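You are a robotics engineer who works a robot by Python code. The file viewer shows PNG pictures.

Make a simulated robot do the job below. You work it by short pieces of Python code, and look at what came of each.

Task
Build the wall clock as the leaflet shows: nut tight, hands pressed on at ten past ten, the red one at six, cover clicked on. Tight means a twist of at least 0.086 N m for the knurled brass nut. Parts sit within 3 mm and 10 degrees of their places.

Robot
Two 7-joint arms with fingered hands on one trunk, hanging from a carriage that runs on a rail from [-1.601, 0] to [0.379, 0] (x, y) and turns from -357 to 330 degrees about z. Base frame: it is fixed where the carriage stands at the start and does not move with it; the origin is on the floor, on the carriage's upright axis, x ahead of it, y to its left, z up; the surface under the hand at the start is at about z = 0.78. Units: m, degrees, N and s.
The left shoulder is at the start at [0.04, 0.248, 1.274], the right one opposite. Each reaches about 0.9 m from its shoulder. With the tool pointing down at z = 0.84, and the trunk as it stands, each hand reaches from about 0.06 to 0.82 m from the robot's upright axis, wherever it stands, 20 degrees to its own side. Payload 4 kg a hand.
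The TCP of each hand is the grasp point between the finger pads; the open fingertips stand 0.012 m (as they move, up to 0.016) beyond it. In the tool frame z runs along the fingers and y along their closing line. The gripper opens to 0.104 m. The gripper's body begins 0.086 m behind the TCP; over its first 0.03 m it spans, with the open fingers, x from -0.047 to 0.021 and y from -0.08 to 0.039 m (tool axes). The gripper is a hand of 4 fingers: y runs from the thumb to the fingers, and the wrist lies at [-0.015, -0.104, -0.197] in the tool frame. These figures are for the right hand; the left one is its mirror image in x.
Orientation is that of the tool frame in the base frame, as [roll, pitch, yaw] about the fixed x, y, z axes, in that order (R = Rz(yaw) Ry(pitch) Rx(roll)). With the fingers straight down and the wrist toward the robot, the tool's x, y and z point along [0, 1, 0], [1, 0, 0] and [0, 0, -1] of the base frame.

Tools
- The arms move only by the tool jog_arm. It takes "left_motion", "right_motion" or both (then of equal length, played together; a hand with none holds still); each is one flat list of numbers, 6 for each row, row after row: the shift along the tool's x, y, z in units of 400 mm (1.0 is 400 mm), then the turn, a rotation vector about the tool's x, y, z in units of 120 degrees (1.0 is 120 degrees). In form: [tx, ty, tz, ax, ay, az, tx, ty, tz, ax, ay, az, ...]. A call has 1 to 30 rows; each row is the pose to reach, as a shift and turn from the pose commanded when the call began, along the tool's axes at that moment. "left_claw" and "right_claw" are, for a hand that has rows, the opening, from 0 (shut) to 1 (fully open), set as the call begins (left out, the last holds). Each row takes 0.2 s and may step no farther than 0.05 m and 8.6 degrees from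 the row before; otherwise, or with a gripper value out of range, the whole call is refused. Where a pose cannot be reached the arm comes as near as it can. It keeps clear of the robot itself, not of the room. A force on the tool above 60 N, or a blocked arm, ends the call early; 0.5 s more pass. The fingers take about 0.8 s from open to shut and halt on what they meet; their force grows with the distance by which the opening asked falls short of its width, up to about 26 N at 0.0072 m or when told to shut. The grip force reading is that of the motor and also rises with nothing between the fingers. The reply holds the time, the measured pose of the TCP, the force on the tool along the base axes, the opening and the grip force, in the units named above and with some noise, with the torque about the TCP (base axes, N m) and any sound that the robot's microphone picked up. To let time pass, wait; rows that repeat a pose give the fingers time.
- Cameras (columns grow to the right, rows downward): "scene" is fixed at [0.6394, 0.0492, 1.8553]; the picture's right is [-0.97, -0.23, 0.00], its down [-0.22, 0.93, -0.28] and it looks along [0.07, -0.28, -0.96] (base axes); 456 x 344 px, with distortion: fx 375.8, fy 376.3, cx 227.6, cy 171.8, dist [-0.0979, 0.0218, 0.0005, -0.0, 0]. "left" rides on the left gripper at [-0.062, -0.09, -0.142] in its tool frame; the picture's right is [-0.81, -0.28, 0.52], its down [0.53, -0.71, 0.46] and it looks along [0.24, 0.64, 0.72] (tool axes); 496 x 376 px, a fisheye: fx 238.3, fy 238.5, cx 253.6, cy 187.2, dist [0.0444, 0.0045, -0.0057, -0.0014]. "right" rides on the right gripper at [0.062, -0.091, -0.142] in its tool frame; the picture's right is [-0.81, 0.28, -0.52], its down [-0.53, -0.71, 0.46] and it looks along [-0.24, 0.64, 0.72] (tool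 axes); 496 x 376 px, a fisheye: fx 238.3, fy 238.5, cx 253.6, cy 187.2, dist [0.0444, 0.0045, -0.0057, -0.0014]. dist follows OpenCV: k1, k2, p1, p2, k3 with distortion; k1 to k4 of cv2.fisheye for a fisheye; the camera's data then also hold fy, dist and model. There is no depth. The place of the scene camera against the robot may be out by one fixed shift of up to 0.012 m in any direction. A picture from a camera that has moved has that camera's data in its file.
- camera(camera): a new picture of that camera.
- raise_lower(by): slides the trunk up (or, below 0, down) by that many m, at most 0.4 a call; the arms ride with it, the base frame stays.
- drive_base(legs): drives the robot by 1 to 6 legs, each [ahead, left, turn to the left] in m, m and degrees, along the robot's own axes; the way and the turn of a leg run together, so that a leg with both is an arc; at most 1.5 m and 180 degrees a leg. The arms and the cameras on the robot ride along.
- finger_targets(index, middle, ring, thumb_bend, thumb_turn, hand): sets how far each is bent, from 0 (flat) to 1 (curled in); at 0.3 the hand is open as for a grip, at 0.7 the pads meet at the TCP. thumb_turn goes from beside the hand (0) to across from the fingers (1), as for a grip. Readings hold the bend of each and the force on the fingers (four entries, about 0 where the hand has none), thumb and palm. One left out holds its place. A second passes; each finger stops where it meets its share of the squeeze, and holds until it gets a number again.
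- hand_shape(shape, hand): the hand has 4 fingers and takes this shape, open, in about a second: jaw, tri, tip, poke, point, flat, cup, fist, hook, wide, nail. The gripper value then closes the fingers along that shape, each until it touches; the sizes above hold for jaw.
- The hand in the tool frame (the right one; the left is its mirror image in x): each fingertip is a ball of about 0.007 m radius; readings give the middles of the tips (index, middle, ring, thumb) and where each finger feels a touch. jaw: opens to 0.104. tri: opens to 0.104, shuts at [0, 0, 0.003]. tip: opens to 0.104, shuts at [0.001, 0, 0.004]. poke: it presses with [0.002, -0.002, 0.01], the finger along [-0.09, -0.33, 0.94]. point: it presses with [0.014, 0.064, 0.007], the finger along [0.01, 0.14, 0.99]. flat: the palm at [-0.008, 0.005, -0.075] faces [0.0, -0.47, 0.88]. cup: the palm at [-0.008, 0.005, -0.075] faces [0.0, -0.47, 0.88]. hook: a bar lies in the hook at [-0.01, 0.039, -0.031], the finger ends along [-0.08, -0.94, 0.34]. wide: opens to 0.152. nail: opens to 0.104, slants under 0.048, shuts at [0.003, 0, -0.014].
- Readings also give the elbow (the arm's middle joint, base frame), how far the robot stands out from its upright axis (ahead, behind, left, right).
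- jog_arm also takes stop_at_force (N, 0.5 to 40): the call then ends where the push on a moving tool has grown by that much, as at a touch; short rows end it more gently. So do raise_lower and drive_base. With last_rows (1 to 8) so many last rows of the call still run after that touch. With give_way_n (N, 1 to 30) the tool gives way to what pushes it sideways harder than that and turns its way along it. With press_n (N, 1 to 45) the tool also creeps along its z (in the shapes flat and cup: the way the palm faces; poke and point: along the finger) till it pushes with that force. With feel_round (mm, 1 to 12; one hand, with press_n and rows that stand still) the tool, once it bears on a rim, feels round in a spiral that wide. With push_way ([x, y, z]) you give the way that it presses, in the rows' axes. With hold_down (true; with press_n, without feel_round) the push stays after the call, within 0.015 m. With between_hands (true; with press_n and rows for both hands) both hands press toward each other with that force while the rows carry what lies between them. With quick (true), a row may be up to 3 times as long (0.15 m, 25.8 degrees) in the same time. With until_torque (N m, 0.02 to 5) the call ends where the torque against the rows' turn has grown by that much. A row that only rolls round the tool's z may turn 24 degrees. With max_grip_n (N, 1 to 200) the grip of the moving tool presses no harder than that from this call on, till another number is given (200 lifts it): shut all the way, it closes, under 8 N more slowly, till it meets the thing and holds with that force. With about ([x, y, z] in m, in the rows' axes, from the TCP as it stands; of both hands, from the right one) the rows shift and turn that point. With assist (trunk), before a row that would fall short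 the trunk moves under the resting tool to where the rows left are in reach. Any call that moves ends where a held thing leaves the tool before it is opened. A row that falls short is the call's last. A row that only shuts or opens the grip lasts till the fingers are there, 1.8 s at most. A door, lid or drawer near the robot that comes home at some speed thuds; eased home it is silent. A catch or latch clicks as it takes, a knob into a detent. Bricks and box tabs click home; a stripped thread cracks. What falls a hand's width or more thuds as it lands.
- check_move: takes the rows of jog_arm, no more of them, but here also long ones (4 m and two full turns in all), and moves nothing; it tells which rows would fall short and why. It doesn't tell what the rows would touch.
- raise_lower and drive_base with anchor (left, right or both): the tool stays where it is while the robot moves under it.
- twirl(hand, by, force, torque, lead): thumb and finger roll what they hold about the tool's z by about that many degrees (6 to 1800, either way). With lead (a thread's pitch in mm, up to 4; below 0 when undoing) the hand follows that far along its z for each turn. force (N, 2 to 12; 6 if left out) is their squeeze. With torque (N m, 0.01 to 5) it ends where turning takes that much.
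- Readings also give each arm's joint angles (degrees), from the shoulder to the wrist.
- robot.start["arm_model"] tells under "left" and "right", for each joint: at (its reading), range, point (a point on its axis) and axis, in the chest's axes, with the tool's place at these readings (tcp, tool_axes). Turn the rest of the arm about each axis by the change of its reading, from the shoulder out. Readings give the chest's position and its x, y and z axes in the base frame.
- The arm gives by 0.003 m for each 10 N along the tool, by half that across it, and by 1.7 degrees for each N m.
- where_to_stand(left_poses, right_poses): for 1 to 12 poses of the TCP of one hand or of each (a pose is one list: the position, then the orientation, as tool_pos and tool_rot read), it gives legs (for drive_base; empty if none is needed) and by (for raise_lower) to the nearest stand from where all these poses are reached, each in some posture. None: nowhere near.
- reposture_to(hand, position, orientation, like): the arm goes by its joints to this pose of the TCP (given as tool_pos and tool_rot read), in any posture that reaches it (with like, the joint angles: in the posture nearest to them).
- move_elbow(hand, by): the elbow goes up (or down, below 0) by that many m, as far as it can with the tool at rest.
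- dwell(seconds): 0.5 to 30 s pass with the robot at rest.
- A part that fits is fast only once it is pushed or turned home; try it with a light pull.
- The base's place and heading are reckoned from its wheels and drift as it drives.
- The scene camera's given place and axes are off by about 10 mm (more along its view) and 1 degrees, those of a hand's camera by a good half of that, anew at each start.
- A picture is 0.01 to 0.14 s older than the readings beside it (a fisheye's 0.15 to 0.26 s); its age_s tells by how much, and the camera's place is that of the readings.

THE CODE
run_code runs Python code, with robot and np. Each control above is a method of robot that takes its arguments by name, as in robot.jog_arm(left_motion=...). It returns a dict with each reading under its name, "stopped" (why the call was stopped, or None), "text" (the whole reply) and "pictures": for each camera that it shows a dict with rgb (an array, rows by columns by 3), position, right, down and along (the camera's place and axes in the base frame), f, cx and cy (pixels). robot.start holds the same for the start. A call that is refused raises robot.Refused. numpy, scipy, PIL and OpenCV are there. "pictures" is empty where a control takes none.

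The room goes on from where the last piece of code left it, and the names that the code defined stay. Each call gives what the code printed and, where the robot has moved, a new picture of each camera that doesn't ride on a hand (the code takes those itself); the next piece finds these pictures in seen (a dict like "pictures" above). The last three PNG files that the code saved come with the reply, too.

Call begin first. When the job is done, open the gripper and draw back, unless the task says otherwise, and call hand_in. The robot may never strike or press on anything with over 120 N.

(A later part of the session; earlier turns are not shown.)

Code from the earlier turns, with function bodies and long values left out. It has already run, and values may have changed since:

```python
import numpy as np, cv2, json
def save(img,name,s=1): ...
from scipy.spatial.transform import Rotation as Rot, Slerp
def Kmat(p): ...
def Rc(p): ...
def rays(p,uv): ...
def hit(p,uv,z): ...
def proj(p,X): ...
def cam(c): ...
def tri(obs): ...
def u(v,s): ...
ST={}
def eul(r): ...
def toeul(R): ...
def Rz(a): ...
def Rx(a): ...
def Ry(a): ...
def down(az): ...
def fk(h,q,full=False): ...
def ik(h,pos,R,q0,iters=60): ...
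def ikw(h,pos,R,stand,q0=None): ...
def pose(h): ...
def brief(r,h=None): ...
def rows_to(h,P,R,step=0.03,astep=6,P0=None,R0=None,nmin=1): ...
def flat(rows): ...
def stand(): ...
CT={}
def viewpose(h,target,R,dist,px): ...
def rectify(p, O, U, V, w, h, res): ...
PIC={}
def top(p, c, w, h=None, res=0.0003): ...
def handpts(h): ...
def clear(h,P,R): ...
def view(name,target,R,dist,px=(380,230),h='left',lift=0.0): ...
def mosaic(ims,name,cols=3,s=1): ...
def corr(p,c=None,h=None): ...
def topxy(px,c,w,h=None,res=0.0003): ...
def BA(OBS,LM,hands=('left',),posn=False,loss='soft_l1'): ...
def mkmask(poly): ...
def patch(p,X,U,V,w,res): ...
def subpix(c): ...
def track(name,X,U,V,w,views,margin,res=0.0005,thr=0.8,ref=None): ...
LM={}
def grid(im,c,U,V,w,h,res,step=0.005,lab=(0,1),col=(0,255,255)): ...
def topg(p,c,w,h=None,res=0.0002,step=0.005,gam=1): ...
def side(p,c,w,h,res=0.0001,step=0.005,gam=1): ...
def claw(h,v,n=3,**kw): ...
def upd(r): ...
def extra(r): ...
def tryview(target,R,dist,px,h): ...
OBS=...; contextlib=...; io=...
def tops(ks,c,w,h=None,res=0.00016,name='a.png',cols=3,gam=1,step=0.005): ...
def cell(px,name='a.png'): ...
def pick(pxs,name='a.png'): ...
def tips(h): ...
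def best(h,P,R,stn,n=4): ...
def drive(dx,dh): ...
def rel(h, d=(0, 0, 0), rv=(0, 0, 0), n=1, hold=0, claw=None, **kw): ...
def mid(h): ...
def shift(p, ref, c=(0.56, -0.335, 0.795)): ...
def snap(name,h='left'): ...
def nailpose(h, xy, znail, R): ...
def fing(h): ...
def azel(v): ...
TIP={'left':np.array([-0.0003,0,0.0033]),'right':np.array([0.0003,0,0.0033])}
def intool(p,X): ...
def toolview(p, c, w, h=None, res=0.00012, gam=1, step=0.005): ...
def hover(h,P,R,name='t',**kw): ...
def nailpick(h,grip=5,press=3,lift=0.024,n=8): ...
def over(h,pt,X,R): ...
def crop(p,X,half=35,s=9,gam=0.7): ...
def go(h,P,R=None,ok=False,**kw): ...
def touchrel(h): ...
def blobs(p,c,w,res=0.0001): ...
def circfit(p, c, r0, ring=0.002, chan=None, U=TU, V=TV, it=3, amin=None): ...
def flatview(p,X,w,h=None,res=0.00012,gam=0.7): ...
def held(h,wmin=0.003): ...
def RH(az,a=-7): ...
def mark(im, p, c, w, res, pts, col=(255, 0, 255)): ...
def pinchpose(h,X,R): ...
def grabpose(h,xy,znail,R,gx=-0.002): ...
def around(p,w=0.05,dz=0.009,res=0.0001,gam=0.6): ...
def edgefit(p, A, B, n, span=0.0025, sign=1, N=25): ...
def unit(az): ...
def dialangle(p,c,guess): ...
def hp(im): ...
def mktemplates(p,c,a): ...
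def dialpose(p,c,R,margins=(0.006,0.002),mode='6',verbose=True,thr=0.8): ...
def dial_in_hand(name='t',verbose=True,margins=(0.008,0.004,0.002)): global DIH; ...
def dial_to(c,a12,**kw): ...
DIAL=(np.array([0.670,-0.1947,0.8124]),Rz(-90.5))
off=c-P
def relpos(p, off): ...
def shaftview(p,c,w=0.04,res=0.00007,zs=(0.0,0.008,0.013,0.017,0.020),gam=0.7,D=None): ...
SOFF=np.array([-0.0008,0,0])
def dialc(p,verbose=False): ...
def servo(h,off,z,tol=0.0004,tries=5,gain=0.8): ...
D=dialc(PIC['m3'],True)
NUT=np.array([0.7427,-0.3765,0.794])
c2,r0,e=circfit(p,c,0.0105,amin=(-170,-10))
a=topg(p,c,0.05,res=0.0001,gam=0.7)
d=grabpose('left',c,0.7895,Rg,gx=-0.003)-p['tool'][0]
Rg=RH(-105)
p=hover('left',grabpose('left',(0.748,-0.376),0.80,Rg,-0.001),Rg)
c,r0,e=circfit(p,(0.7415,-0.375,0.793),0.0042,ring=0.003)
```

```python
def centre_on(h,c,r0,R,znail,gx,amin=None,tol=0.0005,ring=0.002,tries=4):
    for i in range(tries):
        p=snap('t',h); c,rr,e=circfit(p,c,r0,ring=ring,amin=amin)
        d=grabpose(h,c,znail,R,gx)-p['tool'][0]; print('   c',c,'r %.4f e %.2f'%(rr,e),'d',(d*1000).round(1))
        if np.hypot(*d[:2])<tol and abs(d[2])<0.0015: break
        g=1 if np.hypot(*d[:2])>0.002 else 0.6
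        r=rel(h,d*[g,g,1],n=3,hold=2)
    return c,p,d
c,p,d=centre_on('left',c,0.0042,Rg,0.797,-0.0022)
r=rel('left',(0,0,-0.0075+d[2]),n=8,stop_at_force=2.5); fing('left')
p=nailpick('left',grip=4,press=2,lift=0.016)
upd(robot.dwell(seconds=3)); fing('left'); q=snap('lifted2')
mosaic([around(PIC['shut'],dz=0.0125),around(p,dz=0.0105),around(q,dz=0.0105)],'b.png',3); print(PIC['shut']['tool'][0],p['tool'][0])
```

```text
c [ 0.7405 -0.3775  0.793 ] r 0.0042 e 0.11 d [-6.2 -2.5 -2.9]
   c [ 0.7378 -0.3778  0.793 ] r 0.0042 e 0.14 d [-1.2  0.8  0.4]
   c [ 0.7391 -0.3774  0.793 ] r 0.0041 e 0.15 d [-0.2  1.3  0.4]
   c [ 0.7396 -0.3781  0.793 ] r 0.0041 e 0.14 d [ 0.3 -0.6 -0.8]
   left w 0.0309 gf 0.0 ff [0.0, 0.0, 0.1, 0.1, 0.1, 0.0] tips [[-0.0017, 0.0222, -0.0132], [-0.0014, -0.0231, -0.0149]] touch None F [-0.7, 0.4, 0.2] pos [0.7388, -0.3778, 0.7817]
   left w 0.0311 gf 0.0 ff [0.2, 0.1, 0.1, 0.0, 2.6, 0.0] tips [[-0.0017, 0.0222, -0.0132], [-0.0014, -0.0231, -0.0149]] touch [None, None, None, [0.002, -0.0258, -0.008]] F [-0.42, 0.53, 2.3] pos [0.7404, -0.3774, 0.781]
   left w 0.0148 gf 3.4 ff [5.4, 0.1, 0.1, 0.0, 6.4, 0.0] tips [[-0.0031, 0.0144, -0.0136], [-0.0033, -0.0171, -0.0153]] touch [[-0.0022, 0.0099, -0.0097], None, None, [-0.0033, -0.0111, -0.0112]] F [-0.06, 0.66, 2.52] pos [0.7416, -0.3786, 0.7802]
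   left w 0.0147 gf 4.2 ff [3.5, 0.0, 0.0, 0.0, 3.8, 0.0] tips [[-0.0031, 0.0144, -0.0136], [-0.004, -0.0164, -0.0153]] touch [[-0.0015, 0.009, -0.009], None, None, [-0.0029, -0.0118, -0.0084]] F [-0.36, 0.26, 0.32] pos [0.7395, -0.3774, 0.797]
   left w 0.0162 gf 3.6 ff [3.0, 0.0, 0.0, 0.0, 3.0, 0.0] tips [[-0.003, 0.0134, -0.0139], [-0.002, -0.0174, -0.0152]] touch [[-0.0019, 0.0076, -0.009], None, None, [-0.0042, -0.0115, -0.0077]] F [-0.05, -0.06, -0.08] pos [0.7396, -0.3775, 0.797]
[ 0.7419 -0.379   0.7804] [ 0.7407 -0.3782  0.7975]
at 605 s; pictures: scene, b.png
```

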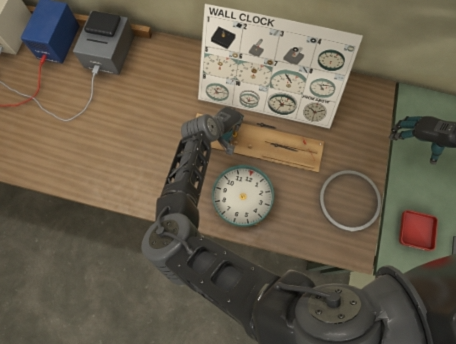

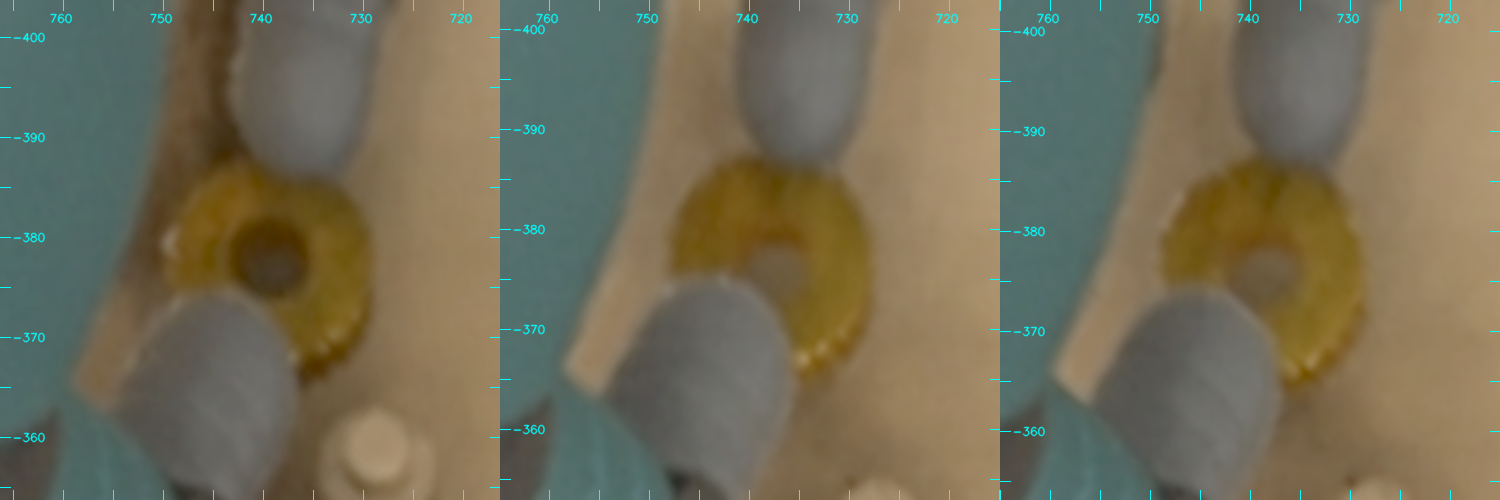

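```python
off=np.array([-0.002,0.001,0.0105])
go('left',(0.74,-0.33,0.81),Rg,step=0.005,quiet=True); held('left',0.01)
go('left',(0.74,-0.32,0.845),Rg,step=0.005,quiet=True); held('left',0.01); fing('left')
DIAL=(np.array([0.6696,-0.195,0.8126]),Rz(-95.5))
go('left',DIAL[0]+[0,0,0.043]-off,Rg,step=0.006,quiet=True); held('left',0.01); print(ST['left_joint angles'])
p=hover('left',DIAL[0]+SOFF+[0,0,0.031]-off,Rg,step=0.004); fing('left'); e,D=relpos(p,off); print(e,D[0],azel(D[1][:,0])[0])
save(shaftview(p,p['tool'][0]+off,0.04,0.00006,D=D),'a.png')
```

```text
left w 0.0147 gf 3.5 ff [2.6, 0.1, 0.0, 0.0, 2.7, 0.0] tips [[-0.0023, 0.0137, -0.0126], [-0.0019, -0.0169, -0.0147]] touch [[-0.0011, 0.0085, -0.0105], None, None, [-0.0027, -0.0117, -0.0079]] F [-0.4, -0.7, 0.9] pos [0.7405, -0.3199, 0.846]
[20.3, 70.8, -68.8, 107.9, 63.2, -18.0, -4.8]
   left w 0.0162 gf 3.2 ff [2.6, 0.0, 0.1, 0.0, 2.6, 0.1] tips [[-0.0046, 0.0137, -0.0144], [-0.0039, -0.0178, -0.0154]] touch [[-0.0023, 0.008, -0.0091], None, None, [-0.0038, -0.0122, -0.0079]] F [-0.33, -0.51, 0.08] pos [0.6715, -0.196, 0.8327]
[0.0006 0.0003 0.0309] [ 0.6688 -0.1954  0.8122] -95.47318860274902
at 616 s; pictures: scene, a.png
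```

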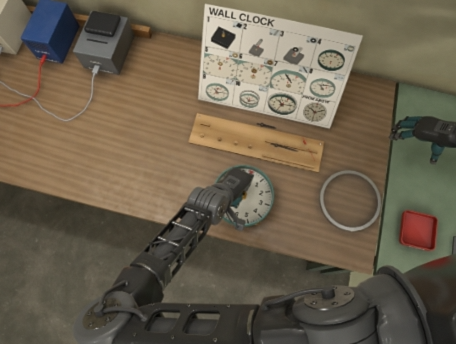

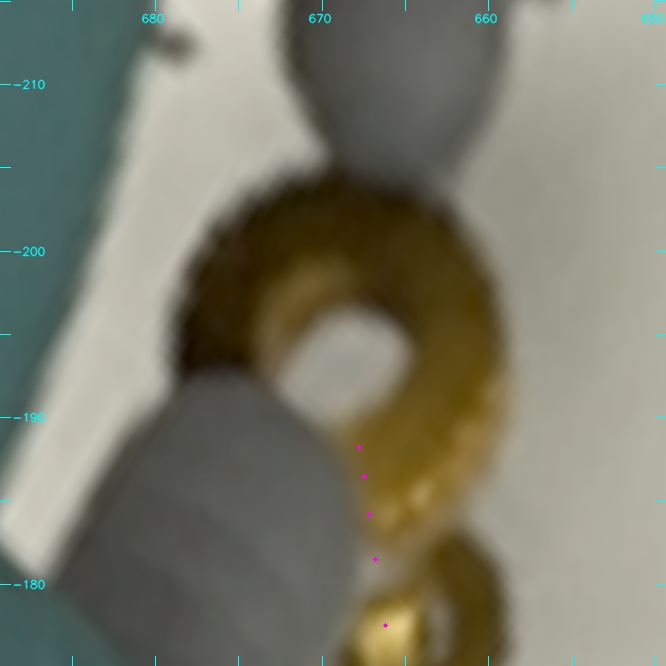

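```python
off=off+[-0.0004,0.0003,0]
p,e,D=servo('left',off,0.0155,gain=0.5,tol=0.0005,tries=4); ims=[shaftview(p,p['tool'][0]+off,0.03,0.000065,D=D)]
for dz in [-0.002,-0.002]:
    r=rel('left',(0,0,dz),n=4,hold=3); fing('left'); p=snap('t'); e,D=relpos(p,off); print(e); ims.append(shaftview(p,p['tool'][0]+off,0.03,0.000065,D=D))
    if r['stopped']: break
mosaic(ims,'a.png',3)
```

```text
e [ 0.17  0.6  30.88]
   e [ 0.32  0.91 16.1 ]
   e [ 0.49 -0.03 15.1 ]
   left w 0.0152 gf 3.0 ff [3.6, 0.1, 0.0, 0.1, 3.4, 0.1] tips [[-0.0027, 0.0139, -0.0142], [-0.0034, -0.0167, -0.015]] touch [[-0.0021, 0.009, -0.0093], None, None, [-0.0021, -0.0109, -0.008]] F [0.21, 0.28, -0.17] pos [0.6701, -0.1978, 0.8157]
[ 0.0004 -0.0001  0.0141]
   left w 0.0152 gf 2.9 ff [3.5, 0.0, 0.1, 0.0, 3.5, 0.0] tips [[-0.0027, 0.0139, -0.0142], [-0.0034, -0.0167, -0.015]] touch [[-0.0009, 0.009, -0.0085], None, None, [-0.0018, -0.0108, -0.0077]] F [0.17, 0.21, 0.11] pos [0.6705, -0.1963, 0.8143]
[ 0.0004 -0.0001  0.0117]
at 622 s; pictures: scene, a.png
```

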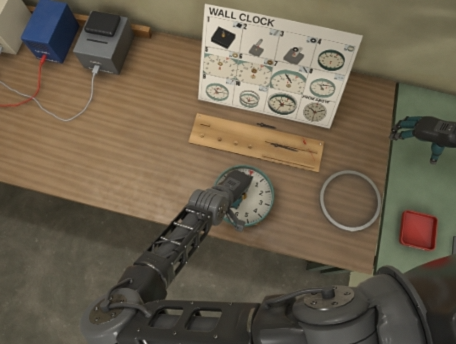

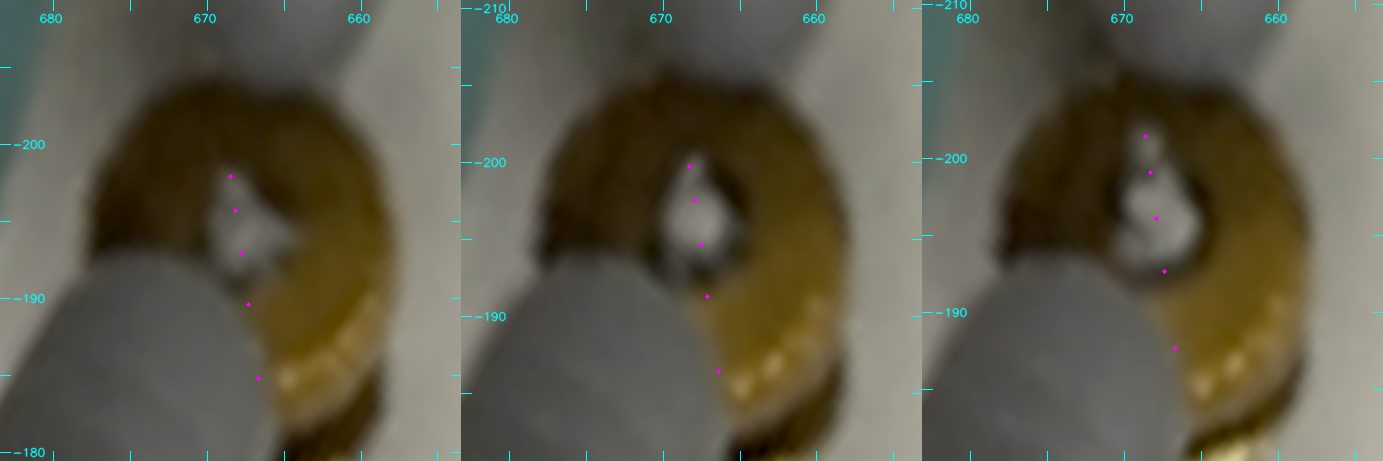

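```python
r=rel('left',(0,0,-0.005),n=10,stop_at_force=1.5); r=upd(robot.dwell(seconds=1)); fing('left'); p=snap('t'); e,D=relpos(p,off); print(e)
save(shaftview(p,p['tool'][0]+off,0.04,0.00006,D=D),'a.png')
```

```text
>> [t=623.3] stopped in row 6 (left hand): the force on the tool changed by as much as was asked; the commanded pose now lies on the row's line, as far along as the tool got
   left w 0.0154 gf 3.0 ff [3.2, 0.0, 0.0, 0.0, 3.5, 0.1] tips [[-0.0027, 0.0139, -0.0142], [-0.0034, -0.0167, -0.015]] touch [[-0.0019, 0.0092, -0.0075], None, None, [-0.0009, -0.0106, -0.0082]] F [-0.04, -0.17, -0.2] pos [0.6707, -0.1955, 0.8117]
[ 0.0004 -0.0003  0.0098]
at 624 s; pictures: scene, a.png
```

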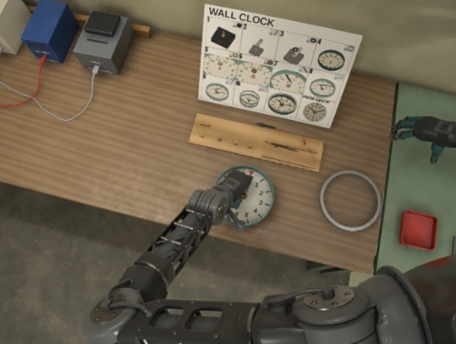

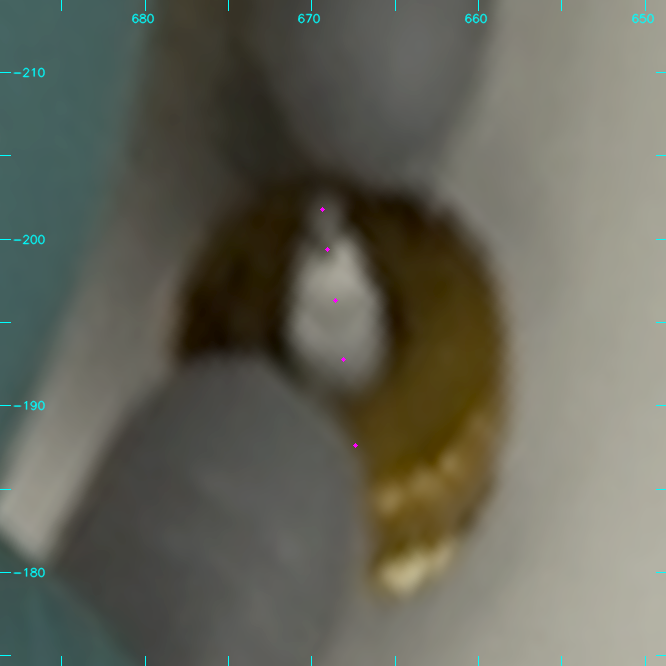

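```python
ims=[]
for i in range(2):
    r=rel('left',(0,0,-0.0015),n=4,hold=4); fing('left'); p=snap('t'); e,D=relpos(p,off); print(e)
    ims.append(shaftview(p,p['tool'][0]+off,0.04,0.00006,D=D))
    if r['left_mean force'][2]>1.2: break
mosaic(ims,'a.png',2)
```

```text
left w 0.0149 gf 3.8 ff [6.3, 0.1, 0.0, 0.1, 8.3, 0.0] tips [[-0.0033, 0.0142, -0.0131], [-0.0034, -0.0167, -0.015]] touch [[-0.0014, 0.0091, -0.0079], None, None, [-0.0022, -0.0104, -0.0075]] F [0.13, 1.31, 4.07] pos [0.6709, -0.1955, 0.8117]
[ 0.0006 -0.0003  0.0098]
at 626 s; pictures: scene, a.png
```

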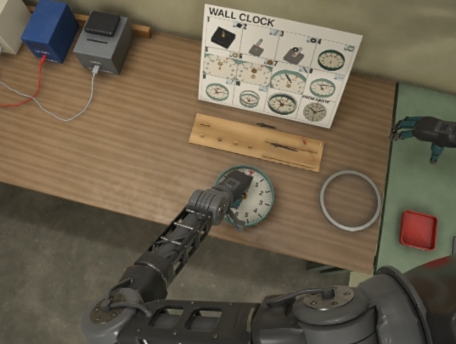

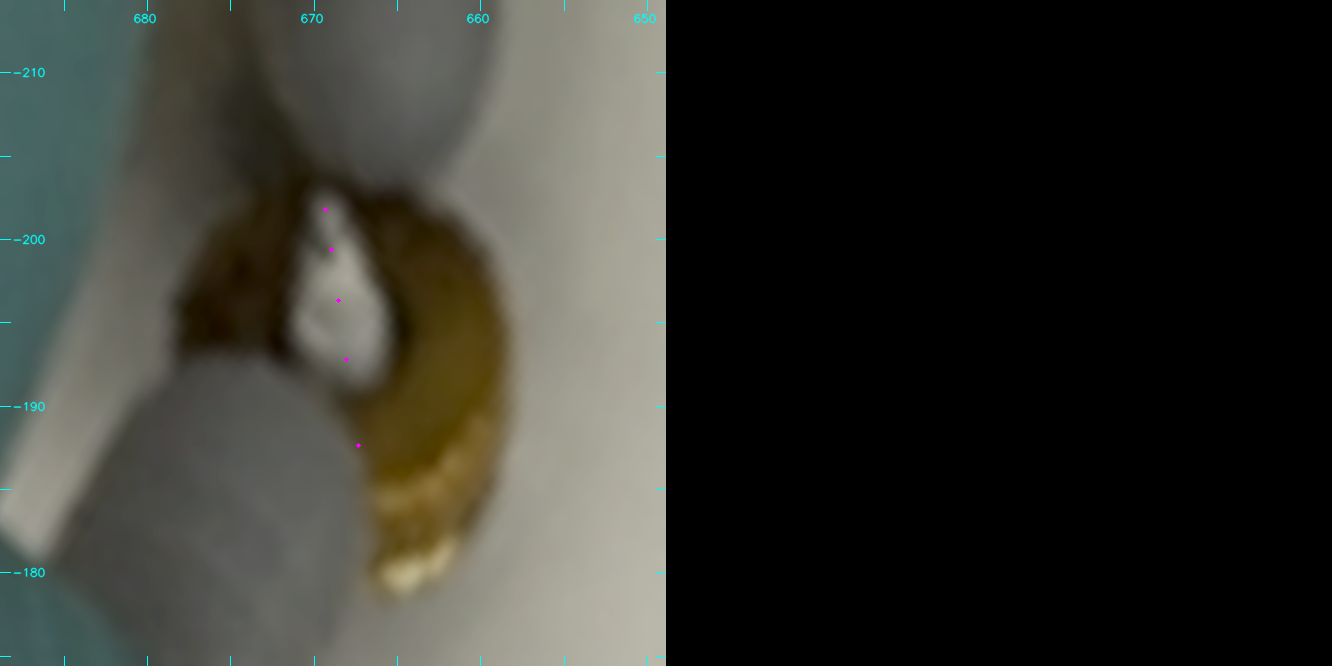

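```python
r=rel('left',(0,0,0.001),n=2,hold=2)
r=claw('left',0.29,5); fing('left')
r=rel('left',(0,0,0.06),n=6)
r=upd(robot.move_elbow(hand='left',by=-0.08)); print(ST['left_joint angles'],ST['left_elbow'])
view('m6',DIAL[0],down(-80),0.21,(370,220))
view('m7',DIAL[0],down(-80)@Rx(-25),0.27,(350,150))
def dialpic(k):
    # the picture with its pose moved so that the shaft stands at the nominal place
    p=PIC[k] if isinstance(k,str) else k; D=dialc(p); q=dict(p); q['position']=p['position']-(D[0]-AX); print(k if isinstance(k,str) else '', 'az12 %.1f'%azel(D[1][:,0])[0],D[0]); return q
AX=np.array([0.6688,-0.195,0.8126])
ks=[k for k in ['m6','m7'] if k in PIC]; Q=[dialpic(k) for k in ks]
mosaic([topg(q,AX+[0,0,0.009],0.04,res=0.00008,gam=0.7) for q in Q]+[side(q,AX+[0,0,0.008],0.04,0.04,res=0.00008,gam=0.7) for q in Q],'a.png',2)
```

```text
left w 0.0299 gf 0.1 ff [0.0, 0.0, 0.0, 0.0, 0.0, 0.0] tips [[-0.0018, 0.0222, -0.0126], [-0.0019, -0.0234, -0.0149]] touch None F [0.04, -0.03, 0.25] pos [0.6709, -0.1956, 0.8118]
[-14.6, 59.0, -22.2, 112.1, 65.8, -37.0, -21.1] [0.7374, 0.2225, 1.1942]
m6 [ 0.7525 -0.198   0.866 ] (0.064, 0.191) 0.0 32
m7 [ 0.7606 -0.0856  0.848 ] (0.018, 0.295) 0.0 11
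skip
m6 az12 -95.6 [ 0.6687 -0.1952  0.8122]
at 634 s; pictures: scene, a.png
```

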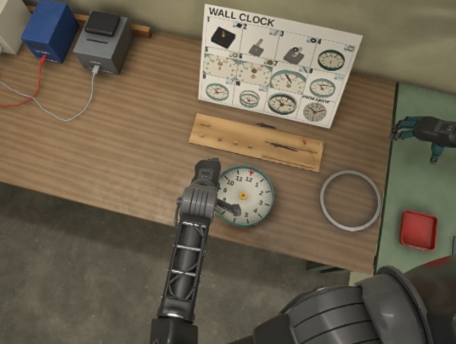

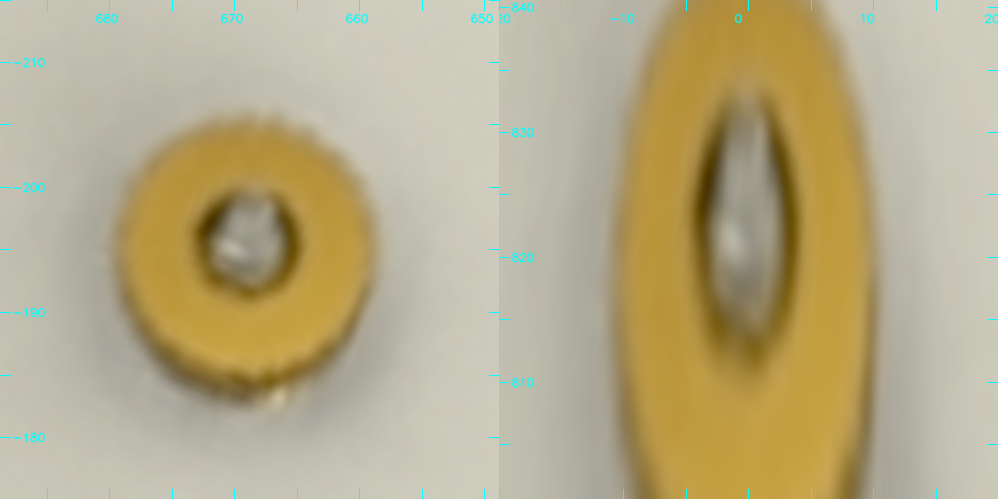

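```python
def spheres(h,shape=None):
    s=1 if h=='right' else -1; shape=shape or ST[h+'_shape']
    L=[(-0.015,-0.104,-0.197,0.056),(-0.013,-0.07,-0.155,0.042),(-0.012,-0.035,-0.115,0.038),(-0.012,0.0,-0.085,0.034),(0.062,-0.091,-0.142,0.024),(0.0,-0.055,-0.09,0.024),(0.002,-0.046,-0.055,0.012)]
    if shape=='nail': L+=[(0.002,-0.047,-0.022,0.009),(0.002,-0.022,-0.015,0.008),(0.002,0.022,-0.014,0.008),(0.002,0.04,-0.018,0.008),(0.002,0.054,-0.04,0.009),(-0.01,0.032,-0.033,0.009),(-0.026,0.03,-0.036,0.009),(-0.026,0.003,-0.036,0.008)]
    elif shape=='fist': L+=[(0.002,-0.03,-0.022,0.012),(0.005,0.03,-0.03,0.014),(-0.03,0.03,-0.03,0.014)]
    else: L+=[(0,-0.06,0.002,0.01),(0.006,0.06,0.003,0.01),(-0.028,0.06,0.001,0.01),(0,0.066,-0.03,0.01),(-0.03,0.066,-0.03,0.01),(0,-0.06,-0.03,0.01)]
    L=np.array(L); L[:,0]*=s; return L
def clear2(h,P,R,shape=None,dial=True):
    L=spheres(h,shape); X=L[:,:3]@R.T+P; r=L[:,3]
    over=(X[:,1]<-0.065+r)
    tab=np.where(over,X[:,2]-r-0.78,1).min()
    rho=np.hypot(X[:,0]-0.669,X[:,1]+0.195)
    rim=(np.hypot(np.maximum(abs(rho-0.085)-0.003,0),np.maximum(X[:,2]-0.84,0))-r).min()
    m=(X[:,0]>0.43)&(X[:,0]<0.90)
    lf=((X-[0.65,-0.458,0.785])@LN-r)[m].min() if m.any() else 1
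    return round(float(tab),3),round(float(rim),3),round(float(lf),3)
Ls=np.array([v for k,v in LM.items() if k[0]=='l' and any(o[1]==k for o in OBS)]); c0=Ls.mean(0); LN=np.linalg.svd(Ls-c0)[2][2]; LN*=np.sign(LN[1]); print(c0,LN,(np.array([0.65,-0.458,0.785])-c0)@LN)
def campose(h,C,target,px,roll):
    # tool pose with the camera at C, the target at pixel px, rolled about the line of sight
    c,M=CT[h]
    p=dict(f=238.3,fy=238.5,cx=253.6,cy=187.2,dist=np.array([0.0444,0.0045,-0.0057,-0.0014]),model='fisheye',right=M[:,0],down=M[:,1],along=M[:,2])
    dt=rays(p,px)[0]; dw=np.array(target,float)-C; dw/=np.linalg.norm(dw)
    R0=Rot.align_vectors([dw,[0,0,-1]],[dt,[0,0,1]],weights=[1000,1])[0].as_matrix()
    R=Rot.from_rotvec(dw*np.radians(roll)).as_matrix()@R0
    return np.array(C)-R@c,R
def findview(h,target,az,el,dist,pxs=None,minc=0.012,verbose=True):
    C=np.array(target)+dist*(np.cos(np.radians(el))*unit(az)+[0,0,np.sin(np.radians(el))]); out=[]
    pxs=pxs or ([(350,200),(400,200),(380,280),(380,120),(330,120)] if h=='left' else [(155,200),(105,200),(125,280),(125,120),(175,120)])
    for px in pxs:
        for roll in range(-90,91,15):
            P,R=campose(h,C,target,px,roll); c=clear2(h,P,R)
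            if min(c)<minc: continue
            q,e,m,elb=ikw(h,P,R,stand(),ST[h+'_joint angles'])
            if e>0.002 or m<10: continue
            cost=np.degrees(Rot.from_matrix(R@pose(h)[1].T).magnitude())-min(m,25)
            out.append((cost,px,roll,P,R,c,m,q))
    out.sort(key=lambda a:a[0])
    if not out: print('no view'); return None
    o=out[0]
    if verbose: print(o[1],o[2],o[3],o[5],round(o[6]),np.round(o[7]))
    return o[3],o[4]
def pathclear(h,P,R):
    P0,R0=pose(h); rv=Rot.from_matrix(R0.T@R).as_rotvec()
    return np.array([clear2(h,P0+(P-P0)*t,R0@Rot.from_rotvec(rv*t).as_matrix()) for t in np.linspace(0,1,15)]).min(0)
def safego(h,P,R,minc=0.008,**kw):
    c=pathclear(h,P,R)
    if c.min()<minc:
        P0,R0=pose(h); z=max(P0[2],P[2])+0.05
        go(h,[P0[0],P0[1],z],R0,quiet=True,**kw); Pm=np.array([P[0],P[1],z]); c=pathclear(h,Pm,R)
        if c.min()<minc: raise RuntimeError('path %s'%c)
        go(h,Pm,R,quiet=True,**kw)
    return go(h,P,R,quiet=True,**kw)
def look(name,h,target,az,el,dist,**kw):
    v=findview(h,target,az,el,dist,**kw)
    if v is None: return None
    safego(h,*v); upd(robot.dwell(seconds=0.5)); return snap(name,h)
p=look('m7','left',AX+[0,0,0.008],60,27,0.19)
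q=dialpic('m7'); save(p['rgb'],'b.png',2); save(side(q,AX+[0,0,0.008],0.04,0.04,res=0.00006,gam=0.7),'a.png')
```

```text
[ 0.6553 -0.5242  0.8751] [-0.0037  0.8624  0.5062] 0.011458147209106493
(380, 120) 15 [ 0.7962 -0.1963  0.8141] (0.026, 0.027, 0.224) 60 [ 10.  69. -63.  84.  32.  24.  20.]
m7 az12 -95.7 [ 0.6688 -0.1949  0.811 ]
at 637 s; pictures: scene, b.png, a.png
```

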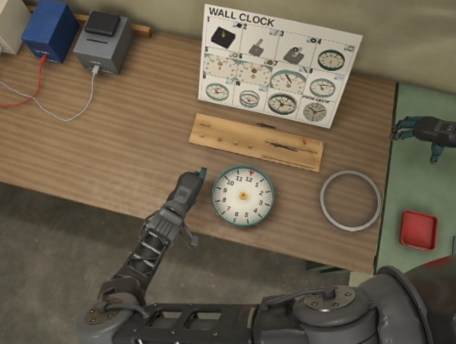

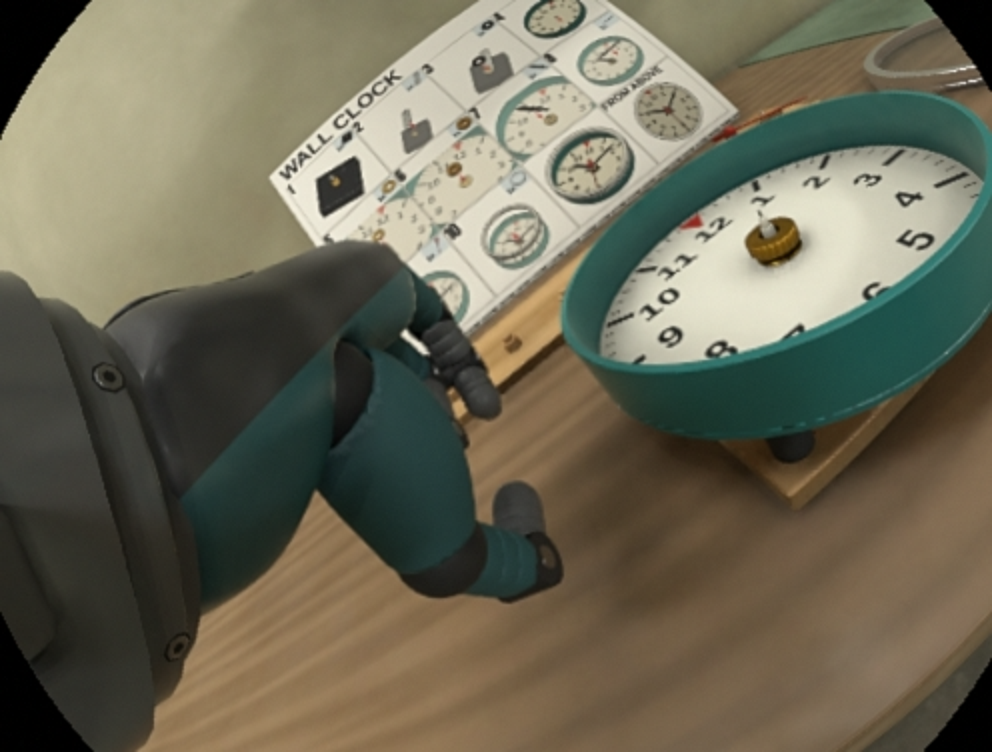

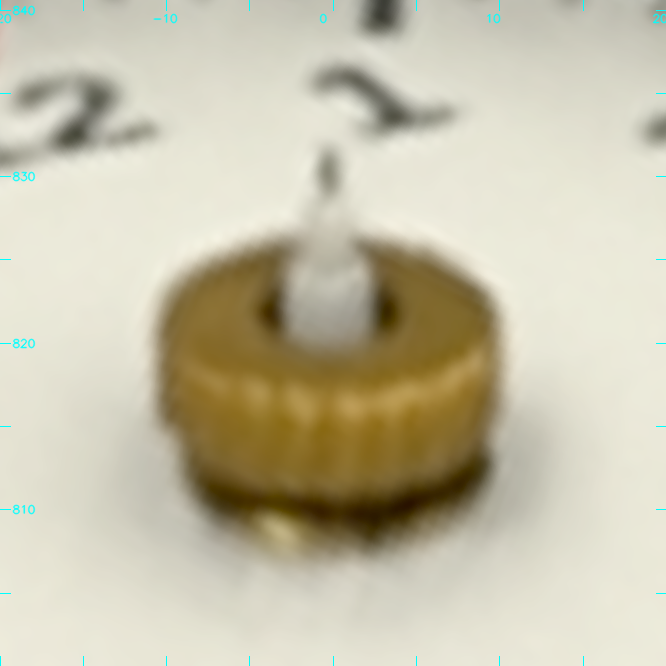

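```python
P0,R0=pose('left'); go('left',P0+[0,0,0.07],R0,quiet=True)
Rg=down(-60); G=AX+0.0835*unit(-60); G[2]=0.829
go('left',G-Rg@TIP['left']+[0,0,0.06],Rg,quiet=True)
r=upd(robot.hand_shape(shape='tip',hand='left'))
p=hover('left',G-Rg@TIP['left']+[0,0,0.025],Rg,claw=0.2); D=dialc(p,True); print(ST['left_joint angles'])
G2=D[0]-SOFF+0.0835*unit(-60)+[0,0,0.0165]
d=G2-Rg@TIP['left']-p['tool'][0]
r=rel('left',d,n=10,stop_at_force=3); fing('left')
r=claw('left',0.0,8,max_grip_n=4); fing('left')
p=snap('t'); D=dialc(p,True)
def turn_about(h,C,ang,n=None,hold=2,dz=0,**kw):
    P,R=pose(h); n=n or int(max(2,np.ceil(abs(ang)/2))); rows=[]
    for i in range(n):
        Q=Rz(ang*(i+1)/n); d=Q@(P-C)+C-P+[0,0,dz*(i+1)/n]; rows.append(np.r_[R.T@d/0.4,R.T@np.array([0,0,ang*(i+1)/n])/120])
    rows+=[rows[-1]]*hold
    return upd(robot.jog_arm(**{h+'_motion':flat(rows)},**kw))
r=turn_about('left',D[0],-89.5-azel(D[1][:,0])[0],n=8); fing('left')
DIAL=(DIAL[0],Rz(-90))
p=snap('t'); D=dialc(p,True)
r=claw('left',0.2,5); p=snap('t'); D=dialc(p,True)
r=rel('left',(0,0,0.05),n=6)
```

```text
dial n 15 rms 0.15 c [ 0.6697 -0.1948  0.8131] az12 -95.7 normal tilt(deg) [0. 0.]
[-13.4, 24.0, -10.8, 110.0, 6.1, -56.7, 24.1]
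   left w 0.0221 gf 0.1 ff [0.1, 0.0, 0.0, 0.0, 0.0, 0.1] tips [[-0.0001, 0.017, 0.0036], [-0.0004, -0.019, 0.0037]] touch None F [0.2, 0.0, -0.6] pos [0.7102, -0.2686, 0.8324]
   left w 0.0 gf 3.5 ff [2.3, 0.1, 0.1, 0.1, 2.4, 0.1] tips [[-0.0019, 0.0044, 0.0034], [0.0001, -0.0041, 0.0024]] touch [[-0.0018, 0.0013, 0.0029], None, None, [0.0003, -0.0012, 0.0011]] F [-0.07, 0.05, 0.15] pos [0.712, -0.268, 0.8312]
dial n 15 rms 0.15 c [ 0.6703 -0.1968  0.8122] az12 -96.2 normal tilt(deg) [0. 0.]
   left w 0.0 gf 3.8 ff [2.1, 0.0, 0.0, 0.1, 2.9, 0.0] tips [[-0.002, 0.0025, 0.0037], [0.0001, -0.0041, 0.0024]] touch [[-0.0022, 0.001, 0.0027], None, None, [0.0006, -0.0006, 0.0017]] F [-0.43, 0.47, 0.1] pos [0.7187, -0.2619, 0.8318]
dial n 15 rms 0.17 c [ 0.6693 -0.1962  0.8125] az12 -88.9 normal tilt(deg) [0. 0.]
dial n 14 rms 0.21 c [ 0.6695 -0.1961  0.8127] az12 -88.9 normal tilt(deg) [0. 0.]
at 654 s; pictures: scene
```

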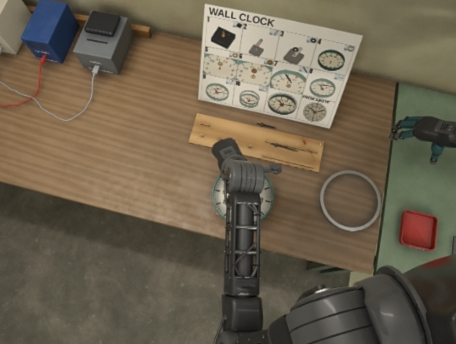

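```python
r=upd(robot.hand_shape(shape='nail',hand='left'))
Rg=down(-75); noff=Rg@np.array([-0.0025,0,-0.0075])   # point between the nails' undersides
DIAL=(np.array([0.6696,-0.1957,0.8126]),Rz(-88.9))
go('left',AX+[0,0,0.05]-noff,Rg,claw=0.28,quiet=True)
p=hover('left',AX+[0,0,0.016]-noff,Rg,step=0.01); print(ST['left_joint angles'])
p,e,D=servo('left',noff,0.012,gain=0.55,tol=0.0005,tries=4)
a=shaftview(p,D[0]+[0,0,0.009],0.05,0.0001,D=D)
r=rel('left',(0,0,0.002-e[2]),n=8,stop_at_force=2.5); fing('left'); p=snap('t'); e,D=relpos(p,noff); print(e)
b=shaftview(p,D[0]+[0,0,0.009],0.05,0.0001,D=D)
r=upd(robot.twirl(hand='left',by=180,force=5,torque=0.05)); fing('left'); print(r['text'][-600:])
p=snap('t'); e,D=relpos(p,noff); print(e,azel(D[1][:,0])[0])
mosaic([a,b,shaftview(p,D[0]+[0,0,0.009],0.05,0.0001,D=D)],'a.png',3)
```

```text
[-27.3, 33.1, -11.0, 113.1, 15.4, -41.7, 13.4]
   e [ 1.09  3.81 14.67]
   e [ 1.46  1.6  11.96]
   e [-0.46 -0.02 11.84]
   left w 0.0299 gf 0.0 ff [0.1, 0.1, 0.0, 0.1, 0.1, 0.0] tips [[-0.0017, 0.022, -0.0134], [-0.0026, -0.0228, -0.015]] touch None F [0.0, 0.0, 0.0] pos [0.6697, -0.1945, 0.8066]
[-0.0008  0.0005  0.0037]
   >> [t=724.9] fingers rolled: 178.0
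   >> [t=724.9] strokes: 8
   left w 0.0397 gf 0.0 ff [0.1, 0.0, 0.0, 0.1, 0.1, 0.0] tips [[-0.0011, 0.0259, -0.0146], [-0.0011, -0.027, -0.0152]] touch None F [-0.4, -0.3, 0.6] pos [0.6686, -0.1925, 0.8065]
, 0.1, 0.1, 0.0]
right_fingertips: [[0.0064, 0.0575, 0.0024], [-0.0103, 0.0587, 0.004], [-0.0275, 0.0592, -0.0002], [0.0001, -0.06, 0.0024]]
right_joint angles: [80.0, 69.8, -123.8, 136.3, 19.3, -38.7, 58.3]
right_elbow: [-0.1372, -0.4044, 1.3338]
trunk travel left (down, up): [-0.497, 0.266]
robot x, y, heading: [0.268, -0.0028, -62.5]
stands out: [0.424, 0.146, 0.438, 0.618]
chest position: [0.2674, -0.002, 1.3758]
chest axes: [[0.4639, -0.8859, 0.0], [0.8859, 0.4639, 0.0001], [0.0, 0.0, 1.0]]
fingers rolled: 178.0
strokes: 8
stopped: it turns too hard, or the strokes slip, at about 0.03 N m
[-0.0041  0.0023  0.0026] -87.97685915404202
at 725 s; pictures: scene, a.png
```

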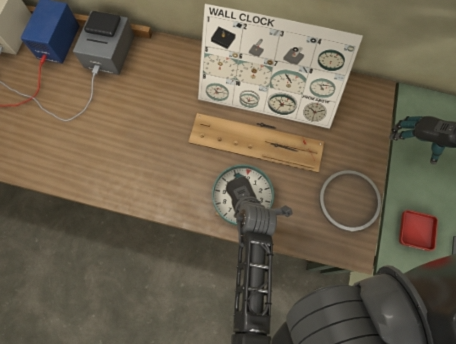

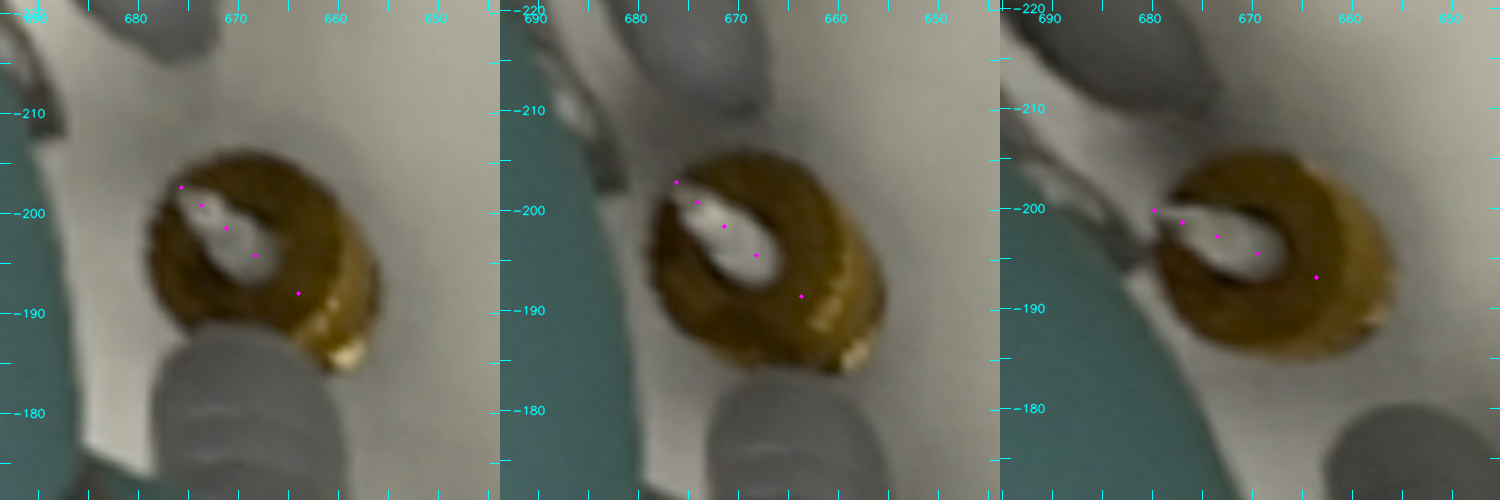

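```python
print(ST['left_tool_pos'],ST['left_tool_rot'],ST['left_joint angles'])
r=upd(robot.hand_shape(shape='fist',hand='right')); print(r['right_fingertips'])
def handgap(P,R,h='right',shape=None,other=None):
    o='left' if h=='right' else 'right'; Po,Ro=other or pose(o)
    A=spheres(h,shape);B=spheres(o); XA=A[:,:3]@R.T+P; XB=B[:,:3]@Ro.T+Po
    return round(float((np.linalg.norm(XA[:,None]-XB[None],axis=2)-A[:,3][:,None]-B[:,3][None]).min()),3)
for az in [160,180,200]:
  for dist in [0.19,0.23]:
    v=findview('right',AX+[0,0,0.008],az,26,dist,pxs=[(105,200),(125,120),(90,140),(175,80),(140,70)])
    if v: print('   ',az,dist,[handgap(*v,other=(AX,down(a))) for a in (-30,-60,-90,-120)])
```

```text
[0.6686, -0.1925, 0.8065] [-179.8, 0.0, 35.0] [-27.9, 22.4, -10.9, 112.4, -6.1, -48.0, 34.9]
[[0.0038, -0.0055, -0.0567], [-0.0096, -0.0086, -0.0517], [-0.0244, -0.0102, -0.0598], [0.0221, 0.0209, -0.0202]]
(140, 70) -15 [ 0.5484 -0.2783  0.7991] (0.02, 0.032, 0.14) 29 [ 21.   6. -85.  80. -32. -62.  76.]
    160 0.19 [0.021, 0.031, 0.068, 0.062]
(175, 80) -15 [ 0.5331 -0.2595  0.8166] (0.039, 0.029, 0.167) 34 [ 22.  11. -87.  89. -28. -61.  66.]
    160 0.23 [0.021, 0.054, 0.087, 0.062]
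(140, 70) -15 [ 0.5842 -0.3145  0.7991] (0.02, 0.032, 0.11) 32 [ 30.   9. -87.  76. -19. -41.  63.]
    180 0.19 [0.03, 0.052, 0.067, 0.059]
(175, 80) 0 [ 0.5519 -0.2855  0.7933] (0.018, 0.031, 0.123) 38 [ 32.  15. -89.  83.  -4. -36.  59.]
    180 0.23 [0.054, 0.074, 0.08, 0.062]
(140, 70) -15 [ 0.6302 -0.3362  0.7991] (0.02, 0.032, 0.096) 27 [ 43.   4. -96.  63.   4. -18.  45.]
    200 0.19 [0.039, 0.073, 0.059, 0.062]
(140, 70) 0 [ 0.5781 -0.3353  0.7906] (0.016, 0.055, 0.079) 35 [ 45.  12. -98.  70.  21. -20.  44.]
    200 0.23 [0.062, 0.108, 0.089, 0.084]
at 726 s; pictures: scene
```

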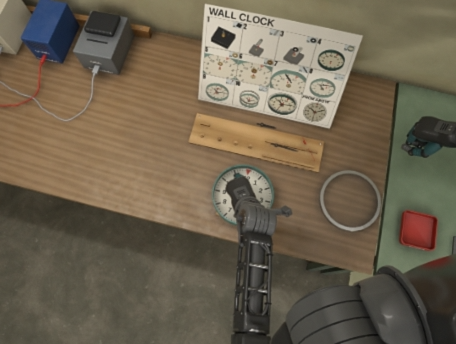

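```python
v=findview('right',AX+[0,0,0.008],178,28,0.20,pxs=[(105,200),(125,120),(90,140),(175,80),(140,70)],minc=0.032)
print([handgap(*v,other=(AX,down(a))) for a in (-30,-60,-90,-120)])
go('right',(0.45,-0.33,0.93),down(0),quiet=True)
go('right',v[0]+[-0.02,0,0.05],v[1],quiet=True); print(ST['right_joint angles'],ST['right_elbow'])
go('right',v[0],v[1],quiet=True,step=0.015); OBSV=v
def obs(name='o',zc=0.008,w=0.04,res=0.00008,gam=0.7):
    p=snap(name,'right'); return side(dialpic(p),AX+[0,0,zc],w,w,res=res,gam=gam)
upd(robot.dwell(seconds=0.5)); a=obs(); save(a,'a.png'); save(PIC['o']['rgb'],'b.png',2)
```

```text
(140, 70) -30 [ 0.5856 -0.3222  0.8358] (0.054, 0.038, 0.135) 33 [ 31.  10. -88.  82. -25. -48.  54.]
[0.022, 0.048, 0.063, 0.056]
[54.5, 11.9, -110.7, 94.7, -12.6, -60.0, 71.5] [0.1544, -0.3953, 1.1782]
 az12 -88.8 [ 0.6682 -0.1964  0.8132]
at 732 s; pictures: scene, a.png, b.png
```

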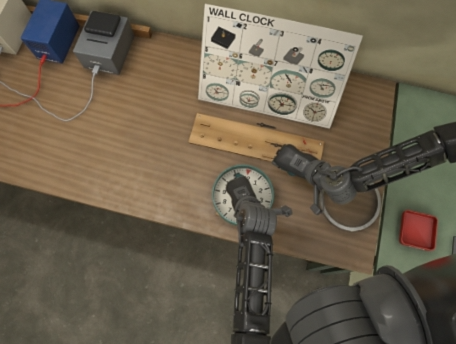

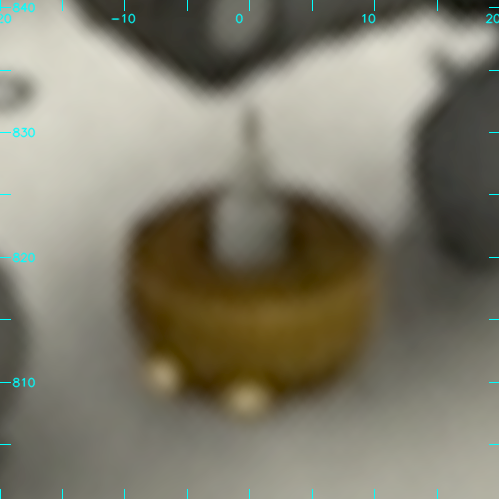

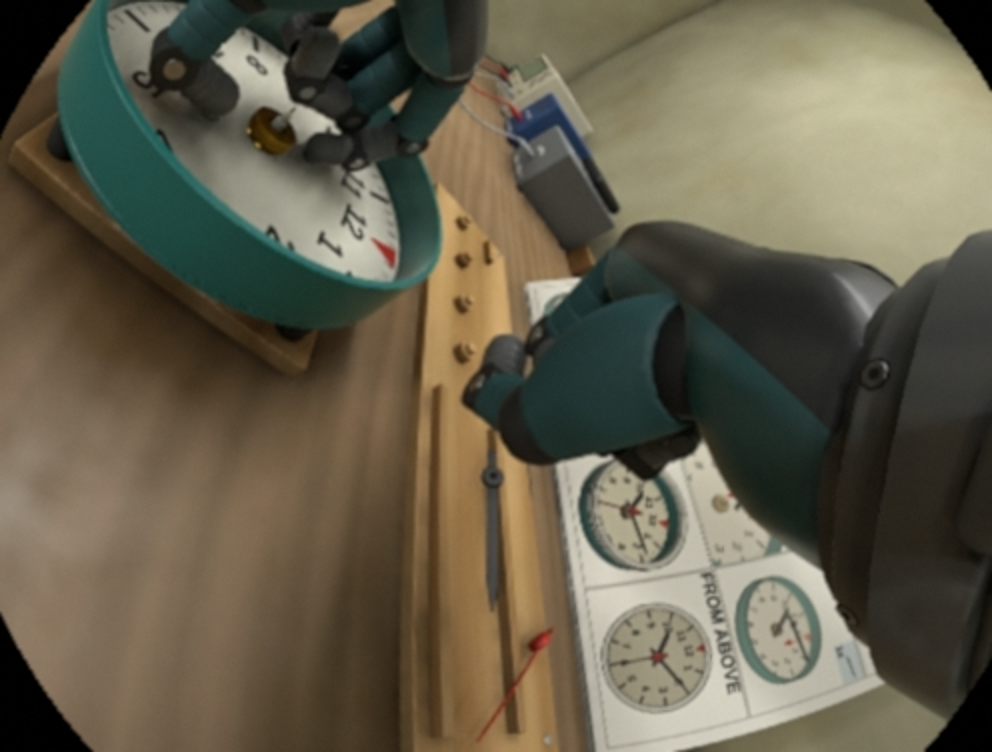

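```python
NP=np.array([-0.0028,-0.0005,-0.0075])
def mean_ft(h,n=6):
    A=[]
    for i in range(n):
        r=upd(robot.dwell(seconds=0.5)); A.append(r[h+'_mean force']+r[h+'_ft_torque'])
    return np.mean(A,0)
def quietly(f,*a,**k):
    with contextlib.redirect_stdout(io.StringIO()) as s: out=f(*a,**k)
    t=[l for l in s.getvalue().split('\n') if '>>' in l]
    if t: print('\n'.join(t))
    return out
def stroke(az0=-50,ang=-55,grip=5,zn=0.0018,n=14):
    R=down(az0); no=R@NP
    go('left',AXW+[0,0,zn+0.001]-no,R,quiet=True,astep=5,claw=0.29)
    p,e,D=quietly(servo,'left',no,zn,gain=0.55,tol=0.0007,tries=3)
    r=claw('left',0.0,6,max_grip_n=grip); w=r['left_grip_width']
    C=pose('left')[0]+no-e*[1,1,0]
    r=turn_about('left',C,ang,n=n,hold=2)
    m=mean_ft('left',4); p=snap('t'); e2,D=relpos(p,p['tool'][1]@NP)
    print('e',(e*1000).round(1),'->',(e2*1000).round(1),'w',w,ST['left_grip_width'],'F',m[:3].round(1),'Tz %.3f'%m[5],'ff',ST['left_finger forces'],'az12 %.1f'%azel(D[1][:,0])[0],'j6',ST['left_joint angles'][5])
    claw('left',0.29,4)
    return m[5]
AXW=np.array([0.6688,-0.1957,0.8126])
ims=[]
for i in range(4):
    t=stroke(); ims.append(quietly(obs,res=0.00011))
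    if t>0.04: break
mosaic(ims,'a.png',4)
```

```text
e [ 0.  -0.3  1.5] -> [0.4 0.  0.9] w 0.015 0.0155 F [-0.5  2.1  0.5] Tz 0.013 ff [5.4, 0.0, 0.0, 0.0, 7.0, 0.0] az12 -89.2 j6 -24.8
Traceback (most recent call last):
  File "code94", line 9, in quietly
    with contextlib.redirect_stdout(io.StringIO()) as s: out=f(*a,**k)
                                                             ~^^^^^^^^
  File "code93", line 8, in obs
    p=snap(name,'right'); return side(dialpic(p),AX+[0,0,zc],w,w,res=res,gam=gam)
                                      ~~~~~~~^^^
  File "code88", line 10, in dialpic
    p=PIC[k] if isinstance(k,str) else k; D=dialc(p); q=dict(p); q['position']=p['position']-(D[0]-AX); print(k if isinstance(k,str) else '', 'az12 %.1f'%azel(D[1][:,0])[0],D[0]); return q
                                            ~~~~~^^^
  File "code79", line 4, in dialc
    D=dialpose(p,DIAL[0],DIAL[1],margins=(0.004,0.002),mode='4',verbose=verbose); return D[0]+SOFF,D[1]
                                                                                         ~^^^
TypeError: 'NoneType' object is not subscriptable
at 745 s; pictures: scene
```

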